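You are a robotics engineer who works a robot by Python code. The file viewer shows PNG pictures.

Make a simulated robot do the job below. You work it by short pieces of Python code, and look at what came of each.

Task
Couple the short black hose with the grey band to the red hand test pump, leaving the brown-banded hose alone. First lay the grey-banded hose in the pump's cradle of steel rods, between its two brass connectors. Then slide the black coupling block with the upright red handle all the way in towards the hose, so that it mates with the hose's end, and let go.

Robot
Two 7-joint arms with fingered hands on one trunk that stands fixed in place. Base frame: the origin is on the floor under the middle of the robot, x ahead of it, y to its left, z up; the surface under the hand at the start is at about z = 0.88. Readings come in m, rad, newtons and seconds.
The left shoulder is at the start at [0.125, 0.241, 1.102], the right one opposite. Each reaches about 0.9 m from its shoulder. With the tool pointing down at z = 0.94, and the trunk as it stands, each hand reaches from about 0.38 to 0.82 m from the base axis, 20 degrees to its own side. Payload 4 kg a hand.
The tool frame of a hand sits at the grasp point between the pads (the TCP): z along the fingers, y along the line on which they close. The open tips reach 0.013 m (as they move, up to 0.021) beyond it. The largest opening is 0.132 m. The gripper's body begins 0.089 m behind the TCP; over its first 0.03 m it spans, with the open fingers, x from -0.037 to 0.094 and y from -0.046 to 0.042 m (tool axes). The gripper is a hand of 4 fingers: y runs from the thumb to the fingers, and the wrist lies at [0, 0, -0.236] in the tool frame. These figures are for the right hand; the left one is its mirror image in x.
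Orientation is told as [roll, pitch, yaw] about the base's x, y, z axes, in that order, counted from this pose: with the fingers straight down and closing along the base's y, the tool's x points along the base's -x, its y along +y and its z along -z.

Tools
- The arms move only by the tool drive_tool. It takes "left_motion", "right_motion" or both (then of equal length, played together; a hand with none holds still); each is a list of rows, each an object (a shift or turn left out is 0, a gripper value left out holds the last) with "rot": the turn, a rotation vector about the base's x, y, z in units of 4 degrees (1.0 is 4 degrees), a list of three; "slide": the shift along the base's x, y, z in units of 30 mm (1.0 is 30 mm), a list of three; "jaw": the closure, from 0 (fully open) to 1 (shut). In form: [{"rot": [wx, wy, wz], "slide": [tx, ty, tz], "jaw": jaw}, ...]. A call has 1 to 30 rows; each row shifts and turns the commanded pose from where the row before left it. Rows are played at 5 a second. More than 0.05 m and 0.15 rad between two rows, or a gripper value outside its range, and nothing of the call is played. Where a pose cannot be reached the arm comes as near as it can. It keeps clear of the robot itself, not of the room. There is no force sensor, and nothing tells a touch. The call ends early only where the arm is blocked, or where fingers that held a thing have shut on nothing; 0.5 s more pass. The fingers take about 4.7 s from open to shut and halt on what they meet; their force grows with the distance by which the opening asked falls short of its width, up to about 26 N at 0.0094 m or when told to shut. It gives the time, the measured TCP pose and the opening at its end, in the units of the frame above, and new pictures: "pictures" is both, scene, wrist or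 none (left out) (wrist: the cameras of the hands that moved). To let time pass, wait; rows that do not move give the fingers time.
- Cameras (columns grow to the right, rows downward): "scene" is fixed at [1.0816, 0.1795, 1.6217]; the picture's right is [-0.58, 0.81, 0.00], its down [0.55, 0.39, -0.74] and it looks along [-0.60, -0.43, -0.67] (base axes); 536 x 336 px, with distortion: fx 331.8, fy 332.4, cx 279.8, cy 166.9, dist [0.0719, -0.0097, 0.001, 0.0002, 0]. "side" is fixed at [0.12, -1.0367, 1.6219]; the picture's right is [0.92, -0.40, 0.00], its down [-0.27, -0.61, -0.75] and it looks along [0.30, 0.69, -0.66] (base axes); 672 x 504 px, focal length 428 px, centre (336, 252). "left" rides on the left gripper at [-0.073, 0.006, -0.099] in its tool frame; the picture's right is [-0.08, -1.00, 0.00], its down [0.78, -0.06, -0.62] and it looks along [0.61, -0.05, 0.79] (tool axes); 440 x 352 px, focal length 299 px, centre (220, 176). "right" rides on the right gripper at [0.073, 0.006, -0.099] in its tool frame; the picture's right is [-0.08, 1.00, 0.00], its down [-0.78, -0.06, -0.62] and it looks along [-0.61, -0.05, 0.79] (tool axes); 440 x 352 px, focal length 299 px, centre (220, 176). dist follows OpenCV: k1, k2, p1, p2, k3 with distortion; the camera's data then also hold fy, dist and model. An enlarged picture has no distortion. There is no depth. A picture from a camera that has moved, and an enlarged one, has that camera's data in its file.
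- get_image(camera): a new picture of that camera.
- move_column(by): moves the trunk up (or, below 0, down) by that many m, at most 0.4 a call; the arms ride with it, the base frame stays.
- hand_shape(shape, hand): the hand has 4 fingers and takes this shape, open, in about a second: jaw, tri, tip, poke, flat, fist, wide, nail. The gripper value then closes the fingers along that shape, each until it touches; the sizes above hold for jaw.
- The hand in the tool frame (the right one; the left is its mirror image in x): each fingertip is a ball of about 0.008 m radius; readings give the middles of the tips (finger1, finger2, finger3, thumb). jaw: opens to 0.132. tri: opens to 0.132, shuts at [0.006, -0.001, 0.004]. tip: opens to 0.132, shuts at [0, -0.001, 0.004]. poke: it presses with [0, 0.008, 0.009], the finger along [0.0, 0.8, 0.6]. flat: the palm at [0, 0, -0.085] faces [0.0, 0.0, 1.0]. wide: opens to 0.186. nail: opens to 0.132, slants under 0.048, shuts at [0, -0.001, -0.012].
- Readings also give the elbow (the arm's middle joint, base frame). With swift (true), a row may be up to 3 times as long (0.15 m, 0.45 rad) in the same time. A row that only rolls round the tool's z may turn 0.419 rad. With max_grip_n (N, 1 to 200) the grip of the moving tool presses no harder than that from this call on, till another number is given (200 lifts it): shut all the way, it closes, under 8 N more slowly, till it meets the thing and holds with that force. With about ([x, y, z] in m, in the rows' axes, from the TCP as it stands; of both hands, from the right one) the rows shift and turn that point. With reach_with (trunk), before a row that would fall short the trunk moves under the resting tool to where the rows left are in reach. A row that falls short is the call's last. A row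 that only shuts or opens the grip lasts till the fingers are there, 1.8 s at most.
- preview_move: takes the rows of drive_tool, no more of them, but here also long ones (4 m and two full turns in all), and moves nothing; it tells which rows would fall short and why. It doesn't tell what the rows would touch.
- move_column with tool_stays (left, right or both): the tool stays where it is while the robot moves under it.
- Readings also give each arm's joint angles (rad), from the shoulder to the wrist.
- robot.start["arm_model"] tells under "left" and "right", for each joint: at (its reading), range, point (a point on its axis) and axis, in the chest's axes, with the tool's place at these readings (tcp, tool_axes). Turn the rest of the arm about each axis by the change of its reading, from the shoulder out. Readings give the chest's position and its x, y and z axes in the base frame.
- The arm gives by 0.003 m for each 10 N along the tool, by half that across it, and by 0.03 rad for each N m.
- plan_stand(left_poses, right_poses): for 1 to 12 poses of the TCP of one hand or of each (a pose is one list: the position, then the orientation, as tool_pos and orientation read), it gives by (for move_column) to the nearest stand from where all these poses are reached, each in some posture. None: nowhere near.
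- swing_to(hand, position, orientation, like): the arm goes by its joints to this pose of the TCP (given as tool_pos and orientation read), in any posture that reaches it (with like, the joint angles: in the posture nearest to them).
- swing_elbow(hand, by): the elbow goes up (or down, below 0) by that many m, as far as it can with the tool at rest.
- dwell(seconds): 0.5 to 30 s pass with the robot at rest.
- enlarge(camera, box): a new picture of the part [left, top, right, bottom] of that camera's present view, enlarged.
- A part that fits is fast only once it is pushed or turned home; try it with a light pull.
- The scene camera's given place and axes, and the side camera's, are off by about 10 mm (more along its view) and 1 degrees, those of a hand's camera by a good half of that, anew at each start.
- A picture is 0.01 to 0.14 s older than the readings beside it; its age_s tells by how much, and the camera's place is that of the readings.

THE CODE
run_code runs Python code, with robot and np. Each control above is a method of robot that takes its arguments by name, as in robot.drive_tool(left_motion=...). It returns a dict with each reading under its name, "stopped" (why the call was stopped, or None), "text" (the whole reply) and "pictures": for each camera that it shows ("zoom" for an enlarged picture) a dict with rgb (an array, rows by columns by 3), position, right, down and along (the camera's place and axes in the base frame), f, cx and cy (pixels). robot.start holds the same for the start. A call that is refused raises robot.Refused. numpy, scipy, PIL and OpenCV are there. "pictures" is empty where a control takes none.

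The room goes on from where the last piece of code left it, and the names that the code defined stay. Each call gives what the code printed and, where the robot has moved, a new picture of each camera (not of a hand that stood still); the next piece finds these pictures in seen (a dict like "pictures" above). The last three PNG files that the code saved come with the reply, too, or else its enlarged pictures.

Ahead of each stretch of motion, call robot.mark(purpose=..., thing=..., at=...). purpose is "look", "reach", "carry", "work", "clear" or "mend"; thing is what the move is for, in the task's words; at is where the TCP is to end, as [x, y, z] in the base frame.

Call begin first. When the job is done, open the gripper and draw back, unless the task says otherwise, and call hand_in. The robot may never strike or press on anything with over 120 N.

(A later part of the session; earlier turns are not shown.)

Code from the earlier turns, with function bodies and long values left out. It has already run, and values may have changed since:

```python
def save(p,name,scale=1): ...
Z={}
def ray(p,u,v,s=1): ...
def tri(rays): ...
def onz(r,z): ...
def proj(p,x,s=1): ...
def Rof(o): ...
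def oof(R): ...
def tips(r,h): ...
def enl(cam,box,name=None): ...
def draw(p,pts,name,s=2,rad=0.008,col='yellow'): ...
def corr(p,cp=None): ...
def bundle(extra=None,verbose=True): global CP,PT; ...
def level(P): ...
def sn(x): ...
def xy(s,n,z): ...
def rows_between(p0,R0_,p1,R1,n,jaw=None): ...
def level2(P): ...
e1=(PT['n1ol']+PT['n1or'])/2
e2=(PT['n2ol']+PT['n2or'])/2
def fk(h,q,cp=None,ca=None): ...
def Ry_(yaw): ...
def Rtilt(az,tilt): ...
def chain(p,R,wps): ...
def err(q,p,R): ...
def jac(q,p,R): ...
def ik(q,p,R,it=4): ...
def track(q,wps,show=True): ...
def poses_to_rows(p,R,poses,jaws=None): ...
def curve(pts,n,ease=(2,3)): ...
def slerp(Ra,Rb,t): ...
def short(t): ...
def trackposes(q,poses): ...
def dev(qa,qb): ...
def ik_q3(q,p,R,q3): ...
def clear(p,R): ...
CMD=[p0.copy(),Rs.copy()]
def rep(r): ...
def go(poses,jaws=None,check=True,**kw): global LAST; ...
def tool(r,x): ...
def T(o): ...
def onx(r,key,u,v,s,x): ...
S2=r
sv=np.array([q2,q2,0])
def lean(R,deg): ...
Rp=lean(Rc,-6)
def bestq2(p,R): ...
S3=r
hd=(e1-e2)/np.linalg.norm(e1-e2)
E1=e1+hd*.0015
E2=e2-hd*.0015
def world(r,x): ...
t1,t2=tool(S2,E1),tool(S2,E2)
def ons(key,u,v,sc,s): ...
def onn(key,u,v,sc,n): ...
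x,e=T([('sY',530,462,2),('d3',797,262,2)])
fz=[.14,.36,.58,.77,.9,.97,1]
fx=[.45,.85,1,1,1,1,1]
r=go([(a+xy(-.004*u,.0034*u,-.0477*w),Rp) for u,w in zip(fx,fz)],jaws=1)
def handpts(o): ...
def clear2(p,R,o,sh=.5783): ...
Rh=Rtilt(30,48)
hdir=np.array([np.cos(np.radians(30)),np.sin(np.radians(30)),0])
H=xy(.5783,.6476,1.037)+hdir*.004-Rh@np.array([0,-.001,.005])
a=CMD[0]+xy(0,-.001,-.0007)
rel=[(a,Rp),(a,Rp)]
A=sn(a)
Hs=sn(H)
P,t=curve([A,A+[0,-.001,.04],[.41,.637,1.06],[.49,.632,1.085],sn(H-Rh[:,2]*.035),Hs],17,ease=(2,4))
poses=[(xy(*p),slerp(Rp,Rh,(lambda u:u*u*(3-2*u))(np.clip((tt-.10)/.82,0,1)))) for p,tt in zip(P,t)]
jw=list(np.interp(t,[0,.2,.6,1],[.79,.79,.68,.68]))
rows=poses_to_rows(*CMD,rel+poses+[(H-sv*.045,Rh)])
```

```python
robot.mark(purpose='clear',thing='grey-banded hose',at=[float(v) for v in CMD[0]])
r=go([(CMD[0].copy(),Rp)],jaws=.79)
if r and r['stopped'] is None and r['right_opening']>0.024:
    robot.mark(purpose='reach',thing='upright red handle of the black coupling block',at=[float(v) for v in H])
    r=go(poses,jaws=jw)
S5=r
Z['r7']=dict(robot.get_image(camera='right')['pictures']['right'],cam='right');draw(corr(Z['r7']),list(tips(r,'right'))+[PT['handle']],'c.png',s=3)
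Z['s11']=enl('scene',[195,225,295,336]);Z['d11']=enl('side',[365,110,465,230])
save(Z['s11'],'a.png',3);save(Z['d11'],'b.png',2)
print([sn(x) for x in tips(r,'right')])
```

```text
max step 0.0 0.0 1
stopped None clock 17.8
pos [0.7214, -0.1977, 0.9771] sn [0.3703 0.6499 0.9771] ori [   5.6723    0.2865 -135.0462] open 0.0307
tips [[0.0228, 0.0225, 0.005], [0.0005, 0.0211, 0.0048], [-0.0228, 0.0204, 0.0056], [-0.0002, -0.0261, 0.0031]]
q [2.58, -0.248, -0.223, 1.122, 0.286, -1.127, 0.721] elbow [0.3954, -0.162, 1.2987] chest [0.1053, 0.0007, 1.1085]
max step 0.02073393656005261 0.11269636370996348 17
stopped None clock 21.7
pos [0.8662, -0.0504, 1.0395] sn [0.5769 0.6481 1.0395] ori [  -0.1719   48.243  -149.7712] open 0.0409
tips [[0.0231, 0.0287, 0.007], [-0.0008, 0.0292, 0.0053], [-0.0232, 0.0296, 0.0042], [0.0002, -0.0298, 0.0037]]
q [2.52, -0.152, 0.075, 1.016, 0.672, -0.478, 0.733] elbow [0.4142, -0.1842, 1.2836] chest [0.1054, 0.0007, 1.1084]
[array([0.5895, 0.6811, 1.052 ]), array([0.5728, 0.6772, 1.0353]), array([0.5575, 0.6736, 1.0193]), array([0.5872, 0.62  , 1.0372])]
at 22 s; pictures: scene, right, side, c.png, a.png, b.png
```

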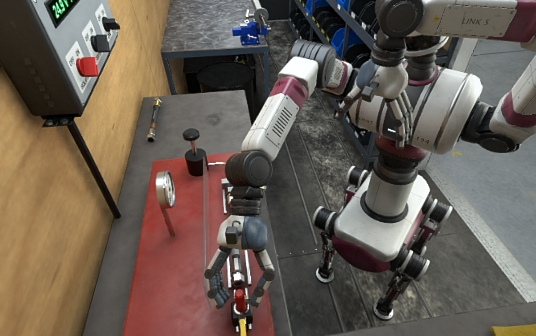

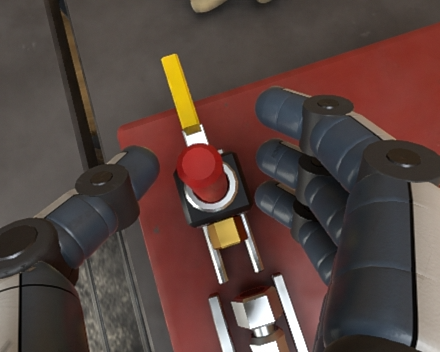

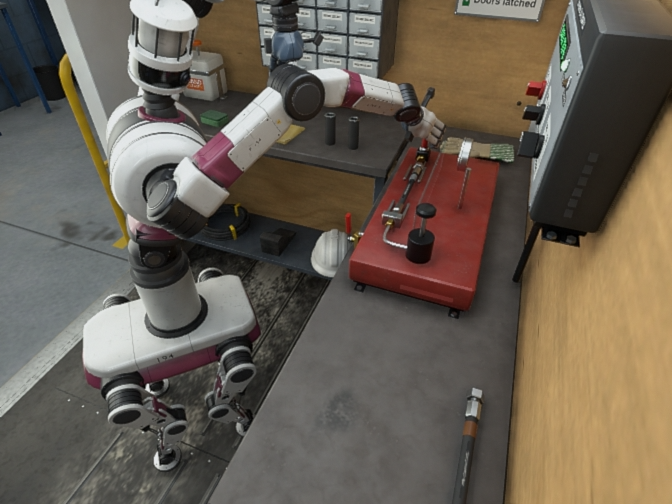

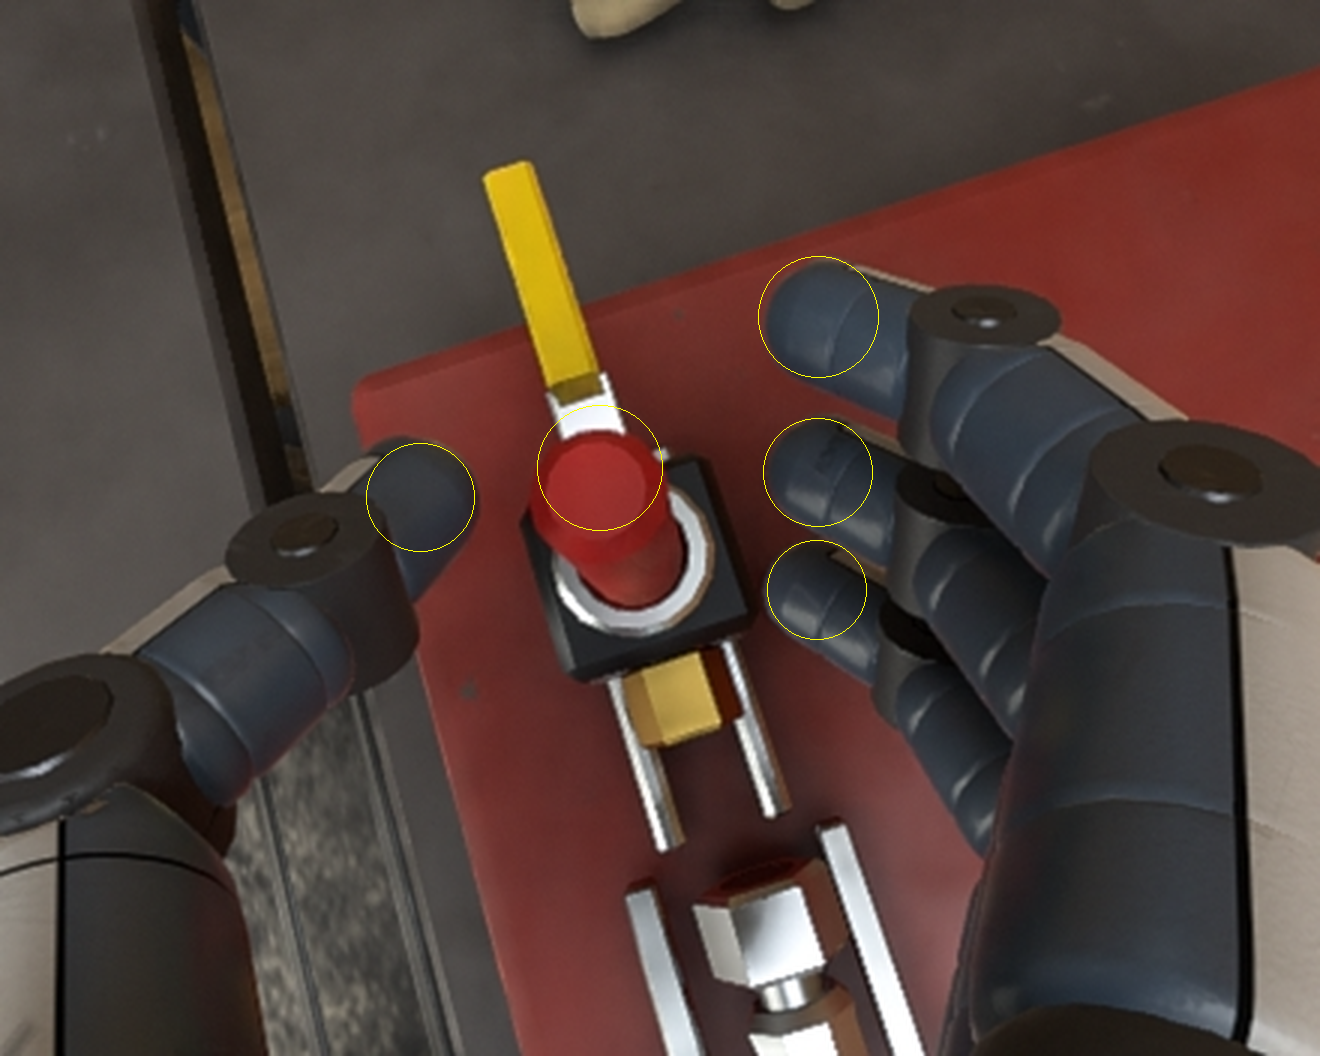

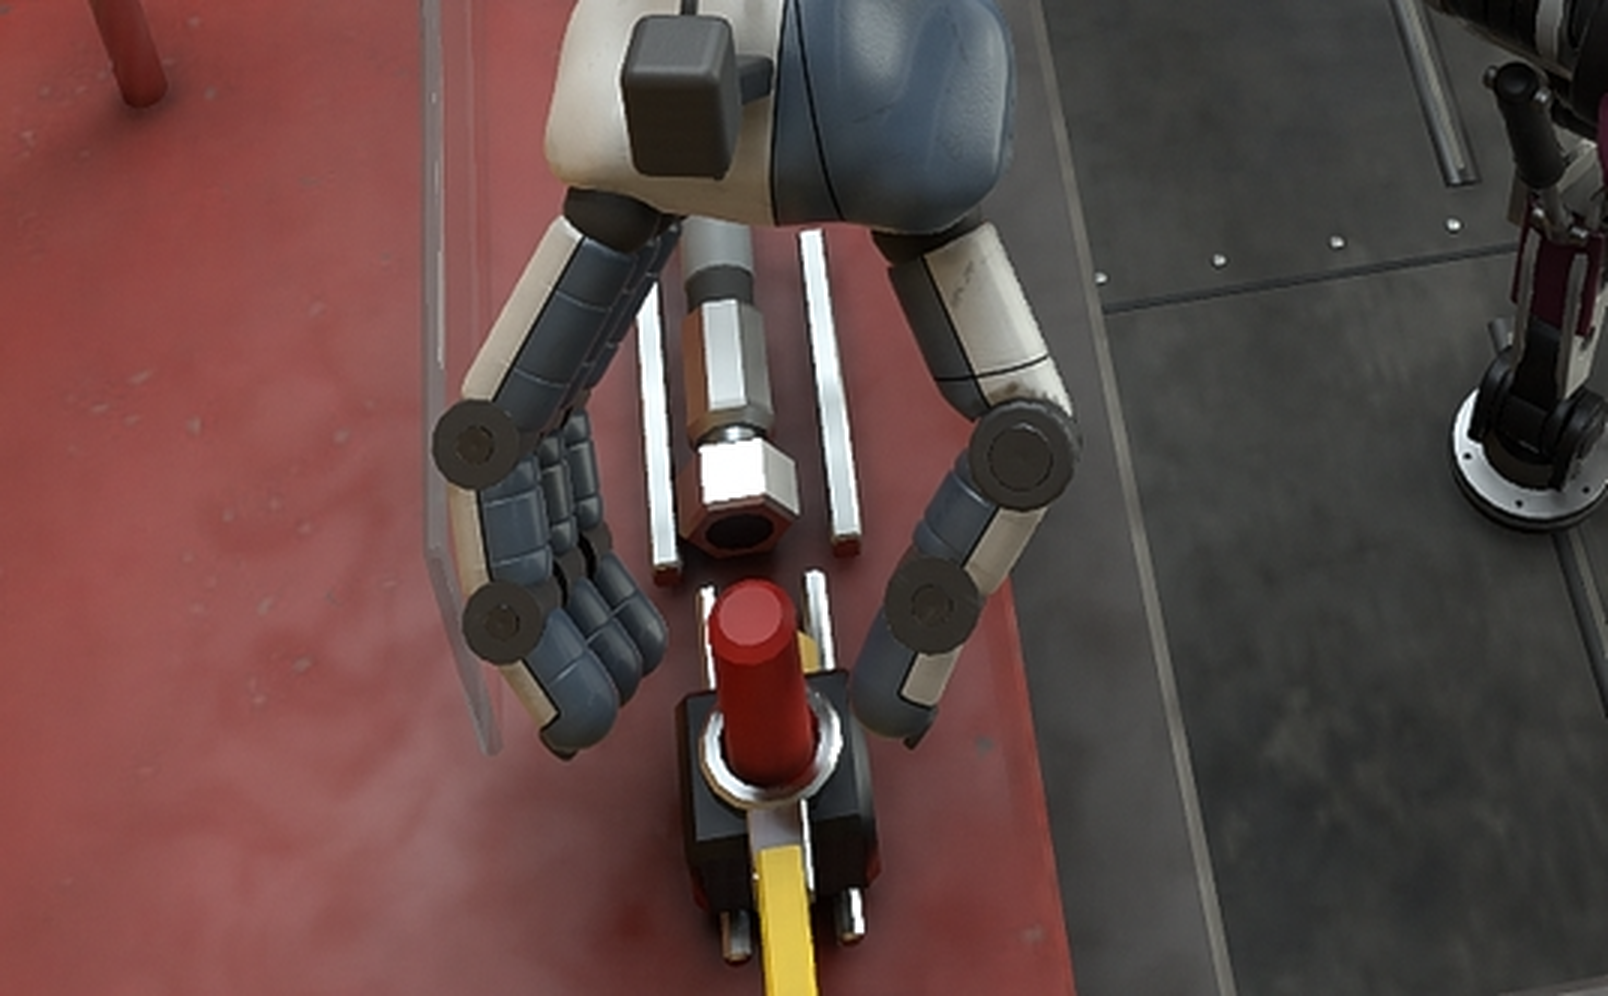

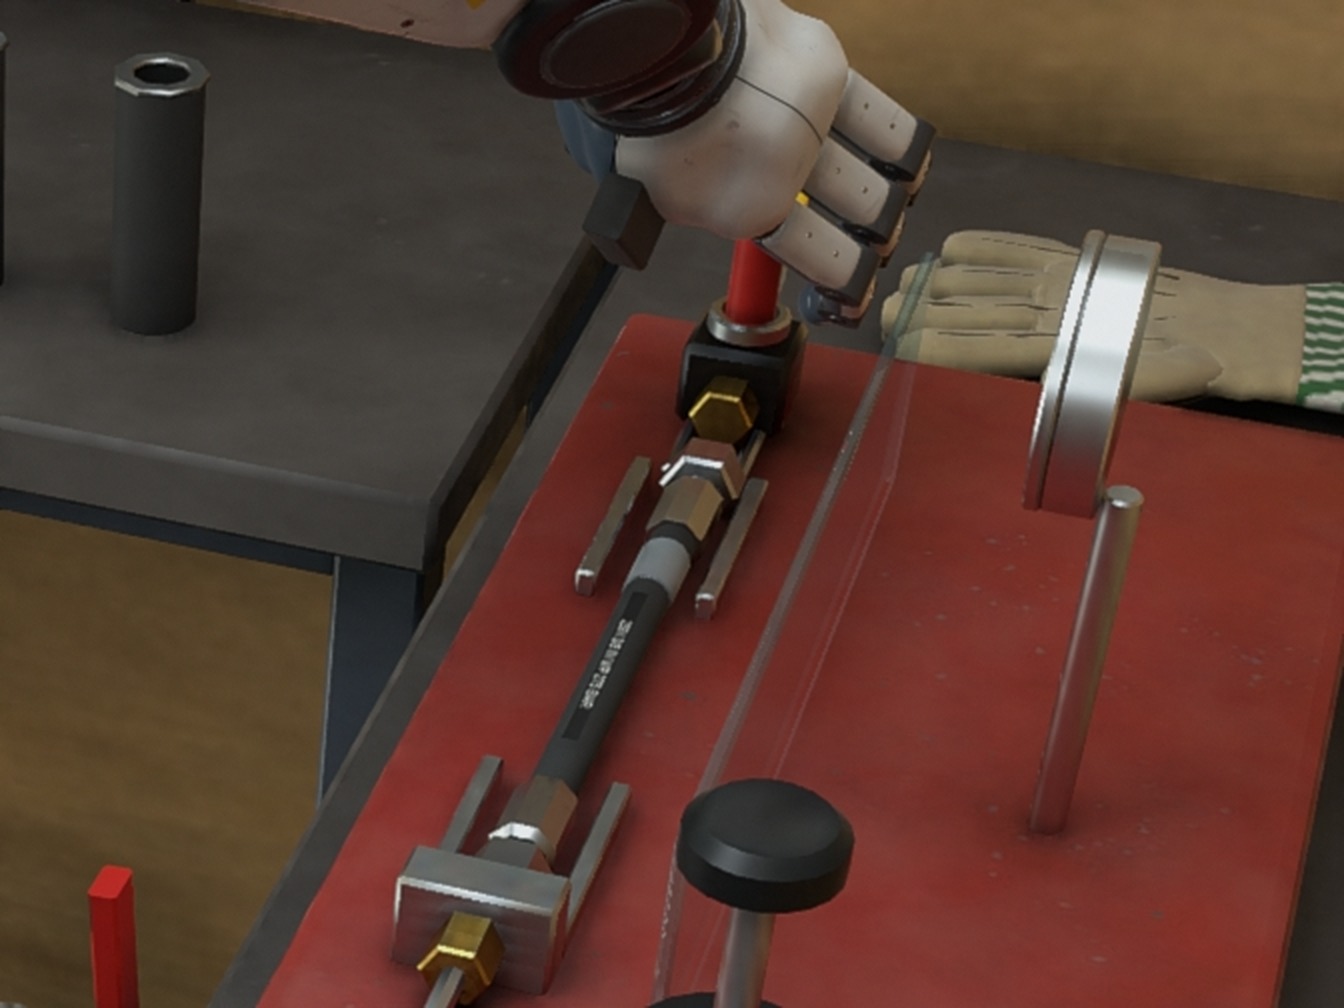

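```python
print('hose front',sn(onz(ray(corr(Z['s11']),739,530,3),.9695)))
robot.mark(purpose='reach',thing='upright red handle of the black coupling block',at=[float(v) for v in H])
r=go([(CMD[0].copy(),Rh)],jaws=1,max_grip_n=16)
S6=r
Z['r8']=dict(robot.get_image(camera='right')['pictures']['right'],cam='right');save(Z['r8'],'c.png',3)
Z['s12']=enl('scene',[205,255,280,336]);save(Z['s12'],'a.png',3)
print([sn(x) for x in tips(r,'right')])
```

```text
hose front [0.5116 0.6515 0.9695]
max step 0.0 2.2154341037457837e-16 1
stopped None clock 24.1
pos [0.8679, -0.0494, 1.0396] sn [0.5788 0.6486 1.0396] ori [   0.1146   48.0712 -149.7139] open 0.0087
tips [[0.0229, -0.0012, 0.0026], [0.0007, 0.0132, 0.0039], [-0.0221, 0.0087, 0.0046], [0.0002, -0.0156, 0.0031]]
q [2.52, -0.154, 0.073, 1.018, 0.672, -0.476, 0.735] elbow [0.4136, -0.1857, 1.2863] chest [0.1056, 0.0008, 1.1084]
[array([0.5957, 0.6519, 1.0549]), array([0.5787, 0.6623, 1.0375]), array([0.5656, 0.6542, 1.0201]), array([0.5851, 0.6342, 1.0377])]
at 24 s; pictures: scene, right, side, c.png, a.png
```

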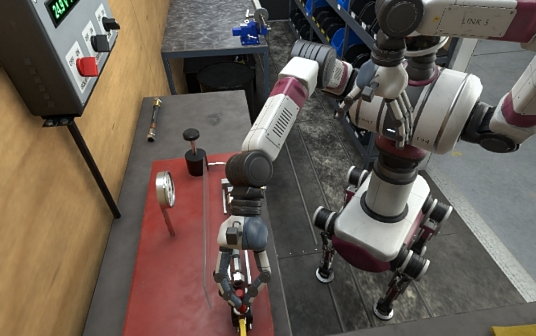

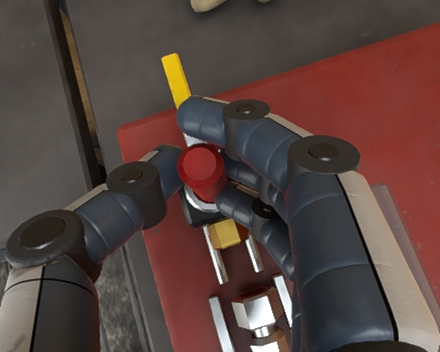

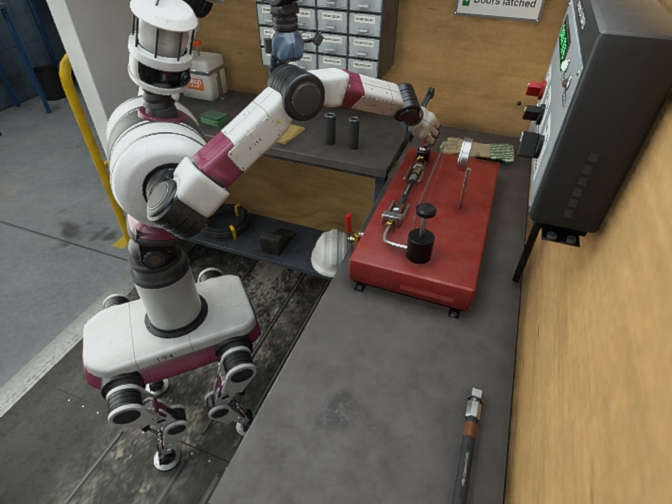

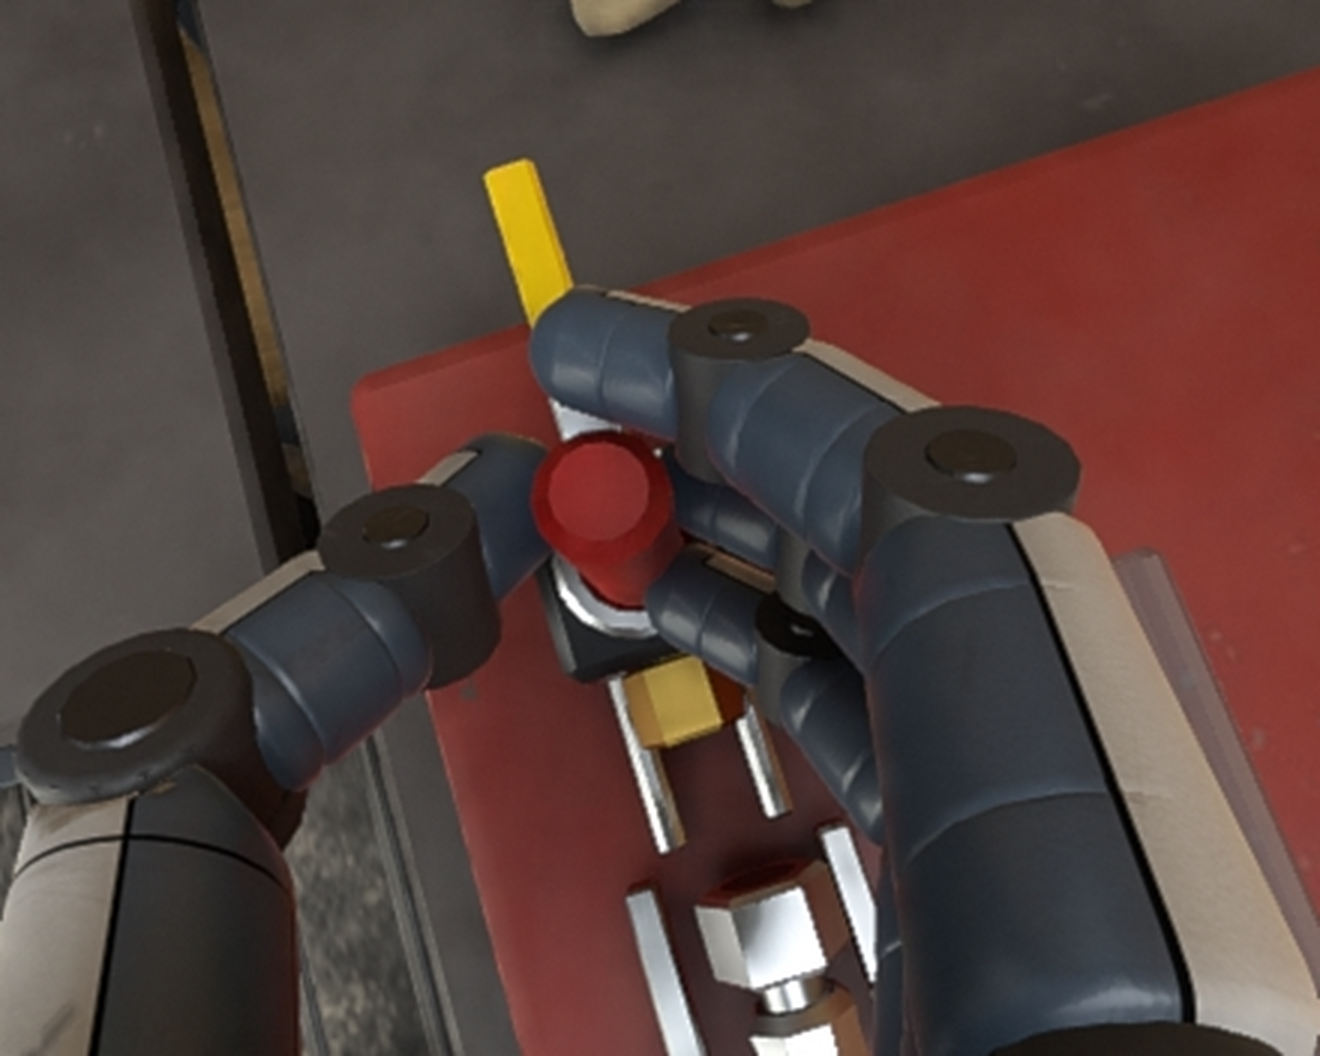

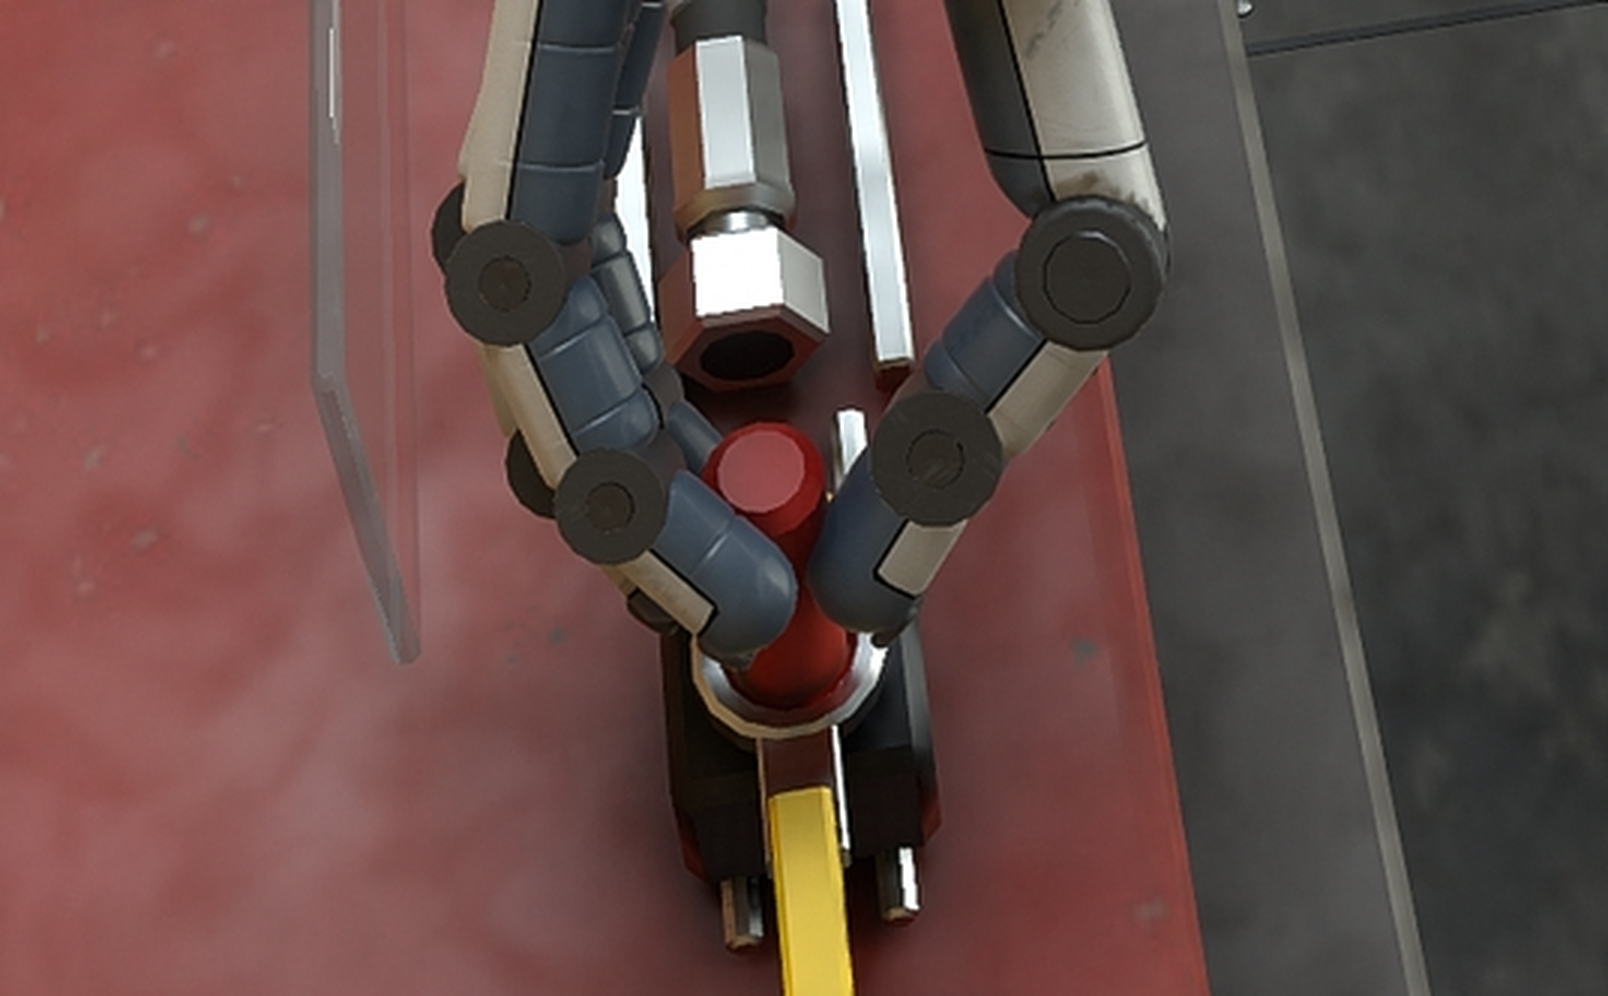

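```python
robot.mark(purpose='work',thing='black coupling block with the upright red handle',at=[float(v) for v in H-sv*.04])
H0=CMD[0].copy()
r=go([(H0-sv*d,Rh) for d in (.002,.006,.011,.017,.023,.028,.032,.035,.038,.040)],jaws=1)
S7=r
Z['r9']=dict(robot.get_image(camera='right')['pictures']['right'],cam='right');save(Z['r9'],'c.png',3)
Z['s13']=enl('scene',[205,255,280,336]);save(Z['s13'],'a.png',3)
Z['d13']=enl('side',[365,110,465,230]);save(Z['d13'],'b.png',2)
```

```text
max step 0.006000000000000028 0.0 10
stopped None clock 26.4
pos [0.8407, -0.0763, 1.0398] sn [0.5405 0.6484 1.0398] ori [   0.2292   48.1285 -149.5993] open 0.0089
tips [[0.0225, -0.0026, 0.0017], [0.0003, 0.0123, 0.005], [-0.0221, 0.0087, 0.0046], [0.0002, -0.0156, 0.0031]]
q [2.618, -0.063, 0.145, 1.223, 0.677, -0.384, 0.62] elbow [0.396, -0.213, 1.3124] chest [0.1058, 0.0011, 1.1084]
at 26 s; pictures: scene, right, side, c.png, a.png, b.png
```

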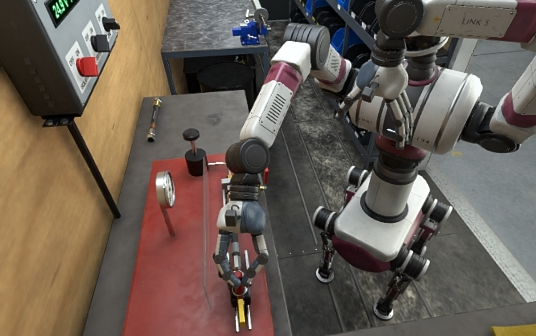

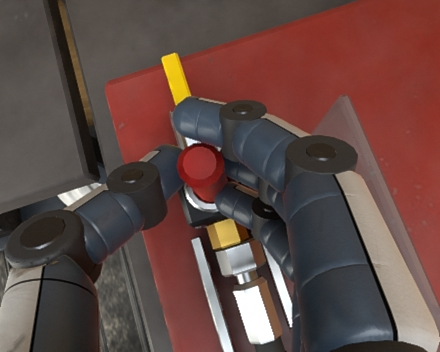

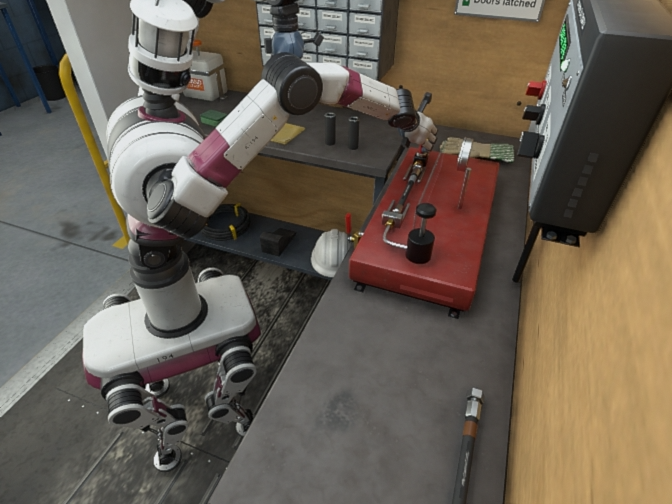

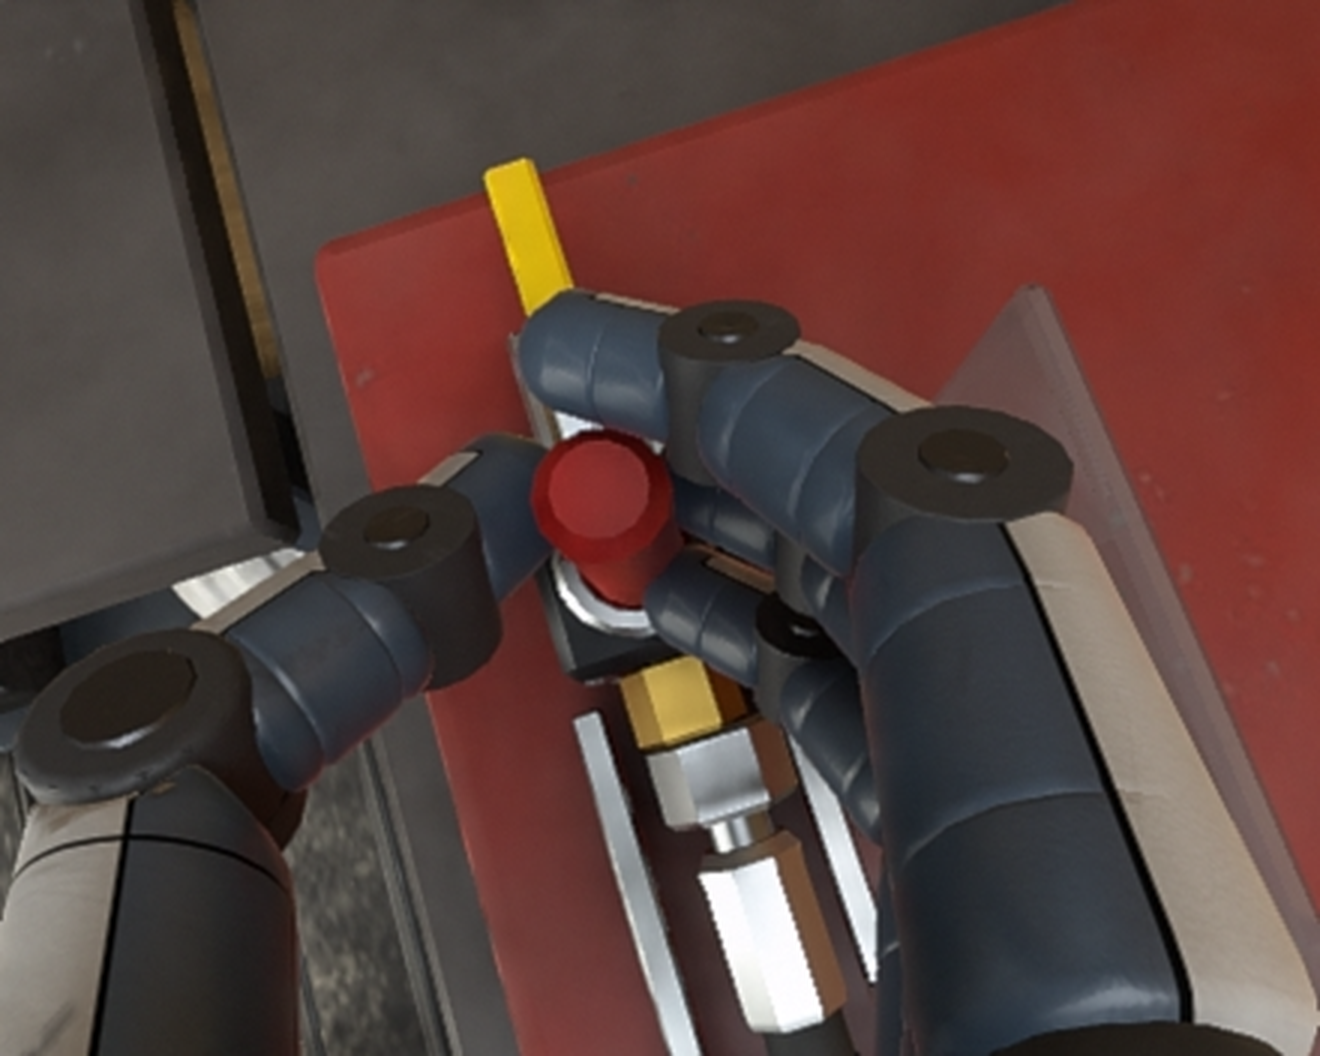

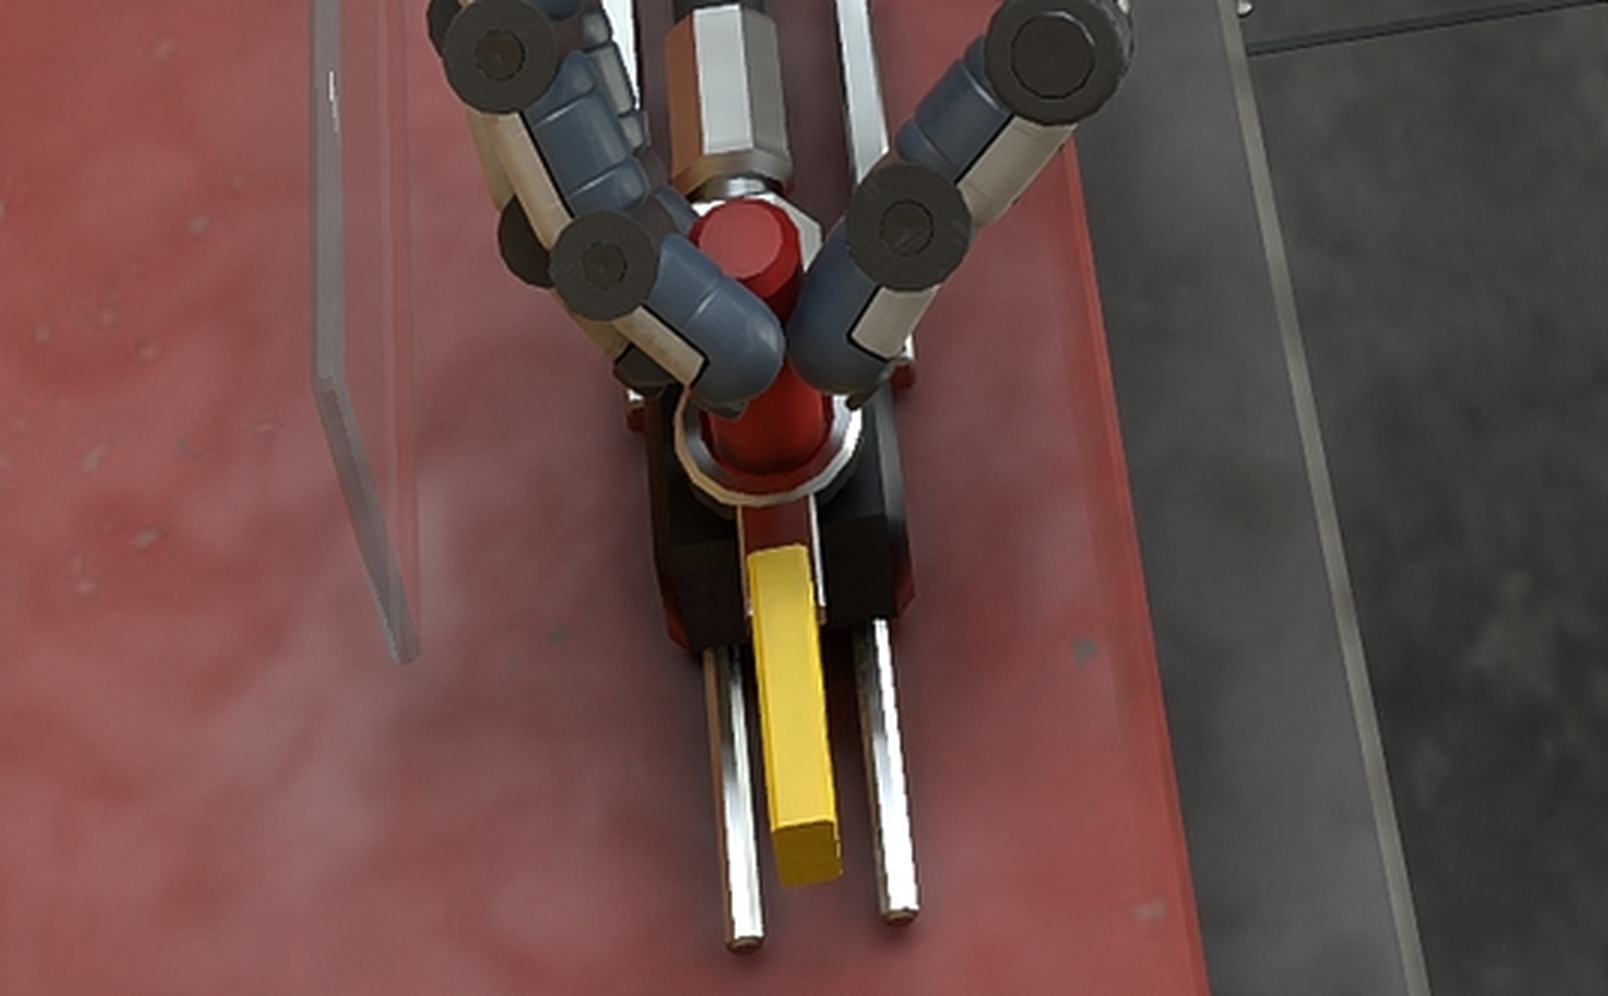

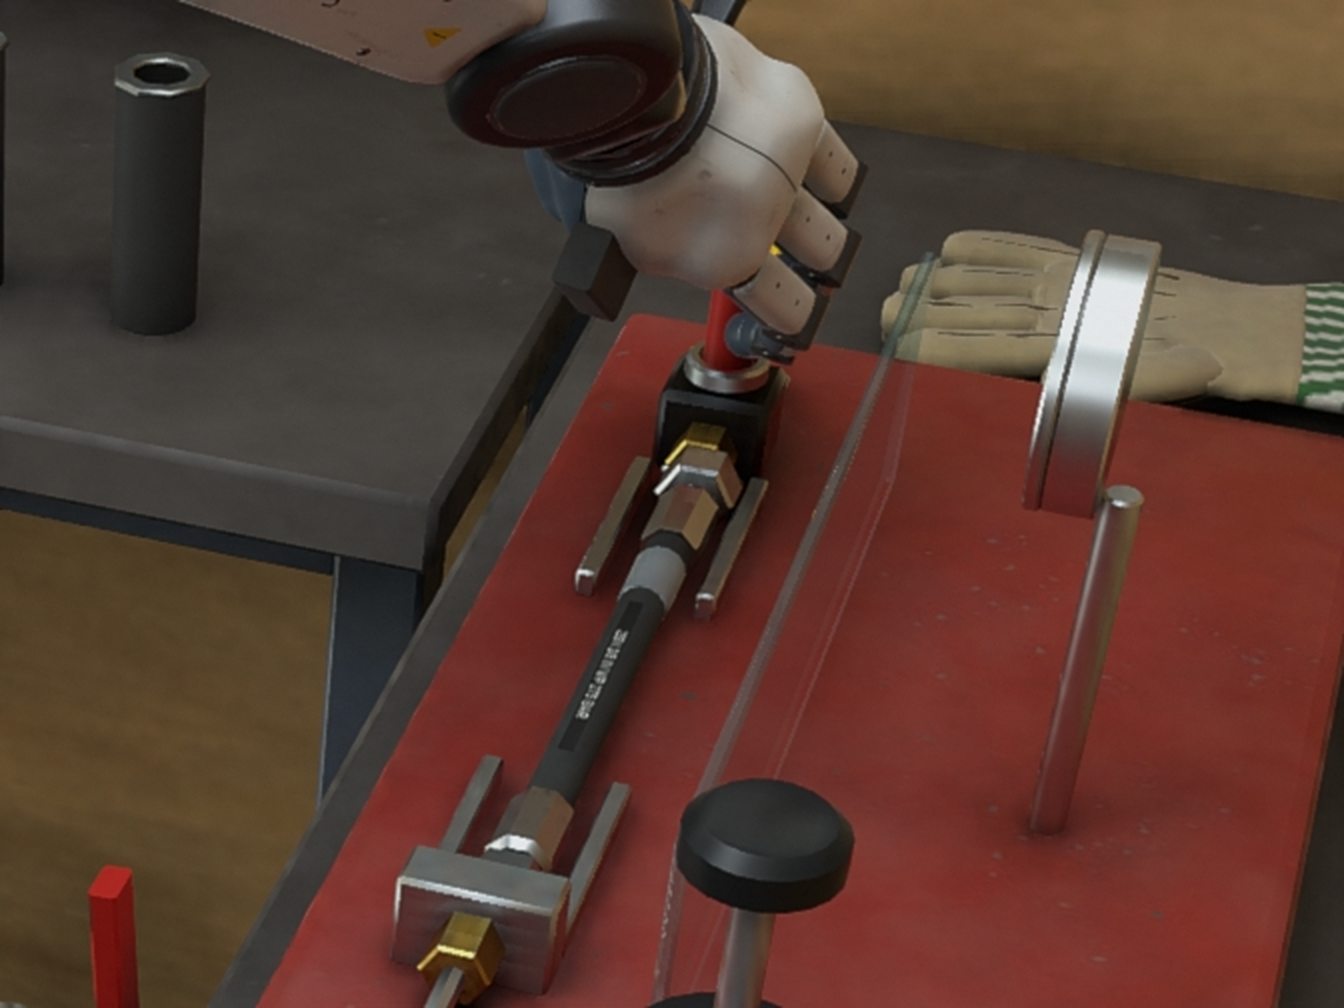

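```python
import cv2
def lever_s(p):
    im=cv2.resize(np.asarray(p['rgb']).astype(np.uint8),None,fx=3,fy=3,interpolation=cv2.INTER_CUBIC).astype(int)
    m=((im[...,0]>190)&(im[...,1]>160)&(im[...,2]<130)).astype(np.uint8)
    n,l,st,c=cv2.connectedComponentsWithStats(m);k=1+np.argmax(st[1:,4]);ys,xs=np.nonzero(l==k)
    x0=int(xs[ys<ys.min()+20].mean());v=np.mean([ys[xs==x].min() for x in range(x0-12,x0+13)])
    return sn(onz(ray(corr(p),x0,v,3),1.014))[0]
print('travel so far',lever_s(Z['s12'])-lever_s(Z['s13']))
robot.mark(purpose='work',thing='black coupling block with the upright red handle',at=[float(v) for v in H-sv*.045])
r=go([(H0-sv*d,Rh) for d in (.042,.044,.045)],jaws=1)
S8=r
Z['r10']=dict(robot.get_image(camera='right')['pictures']['right'],cam='right');save(Z['r10'],'c.png',3)
Z['s14']=enl('scene',[205,255,280,336]);save(Z['s14'],'a.png',3)
Z['d14']=enl('side',[365,110,465,230]);save(Z['d14'],'b.png',2)
print('travel now',lever_s(Z['s12'])-lever_s(Z['s14']))
```

```text
travel so far 0.033493785313352675
max step 0.002000000000000042 0.0 3
stopped None clock 27.3
pos [0.8393, -0.0776, 1.0393] sn [0.5386 0.6483 1.0393] ori [   0.1146   48.243  -149.7139] open 0.0078
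tips [[0.0225, -0.0026, 0.0017], [0.0002, 0.0119, 0.0061], [-0.0221, 0.0087, 0.0046], [0.0, -0.0174, 0.0039]]
q [2.625, -0.054, 0.152, 1.239, 0.679, -0.374, 0.611] elbow [0.3945, -0.218, 1.316] chest [0.1074, 0.0008, 1.1075]
travel now 0.03874310215722121
at 27 s; pictures: scene, side, c.png, a.png, b.png
```

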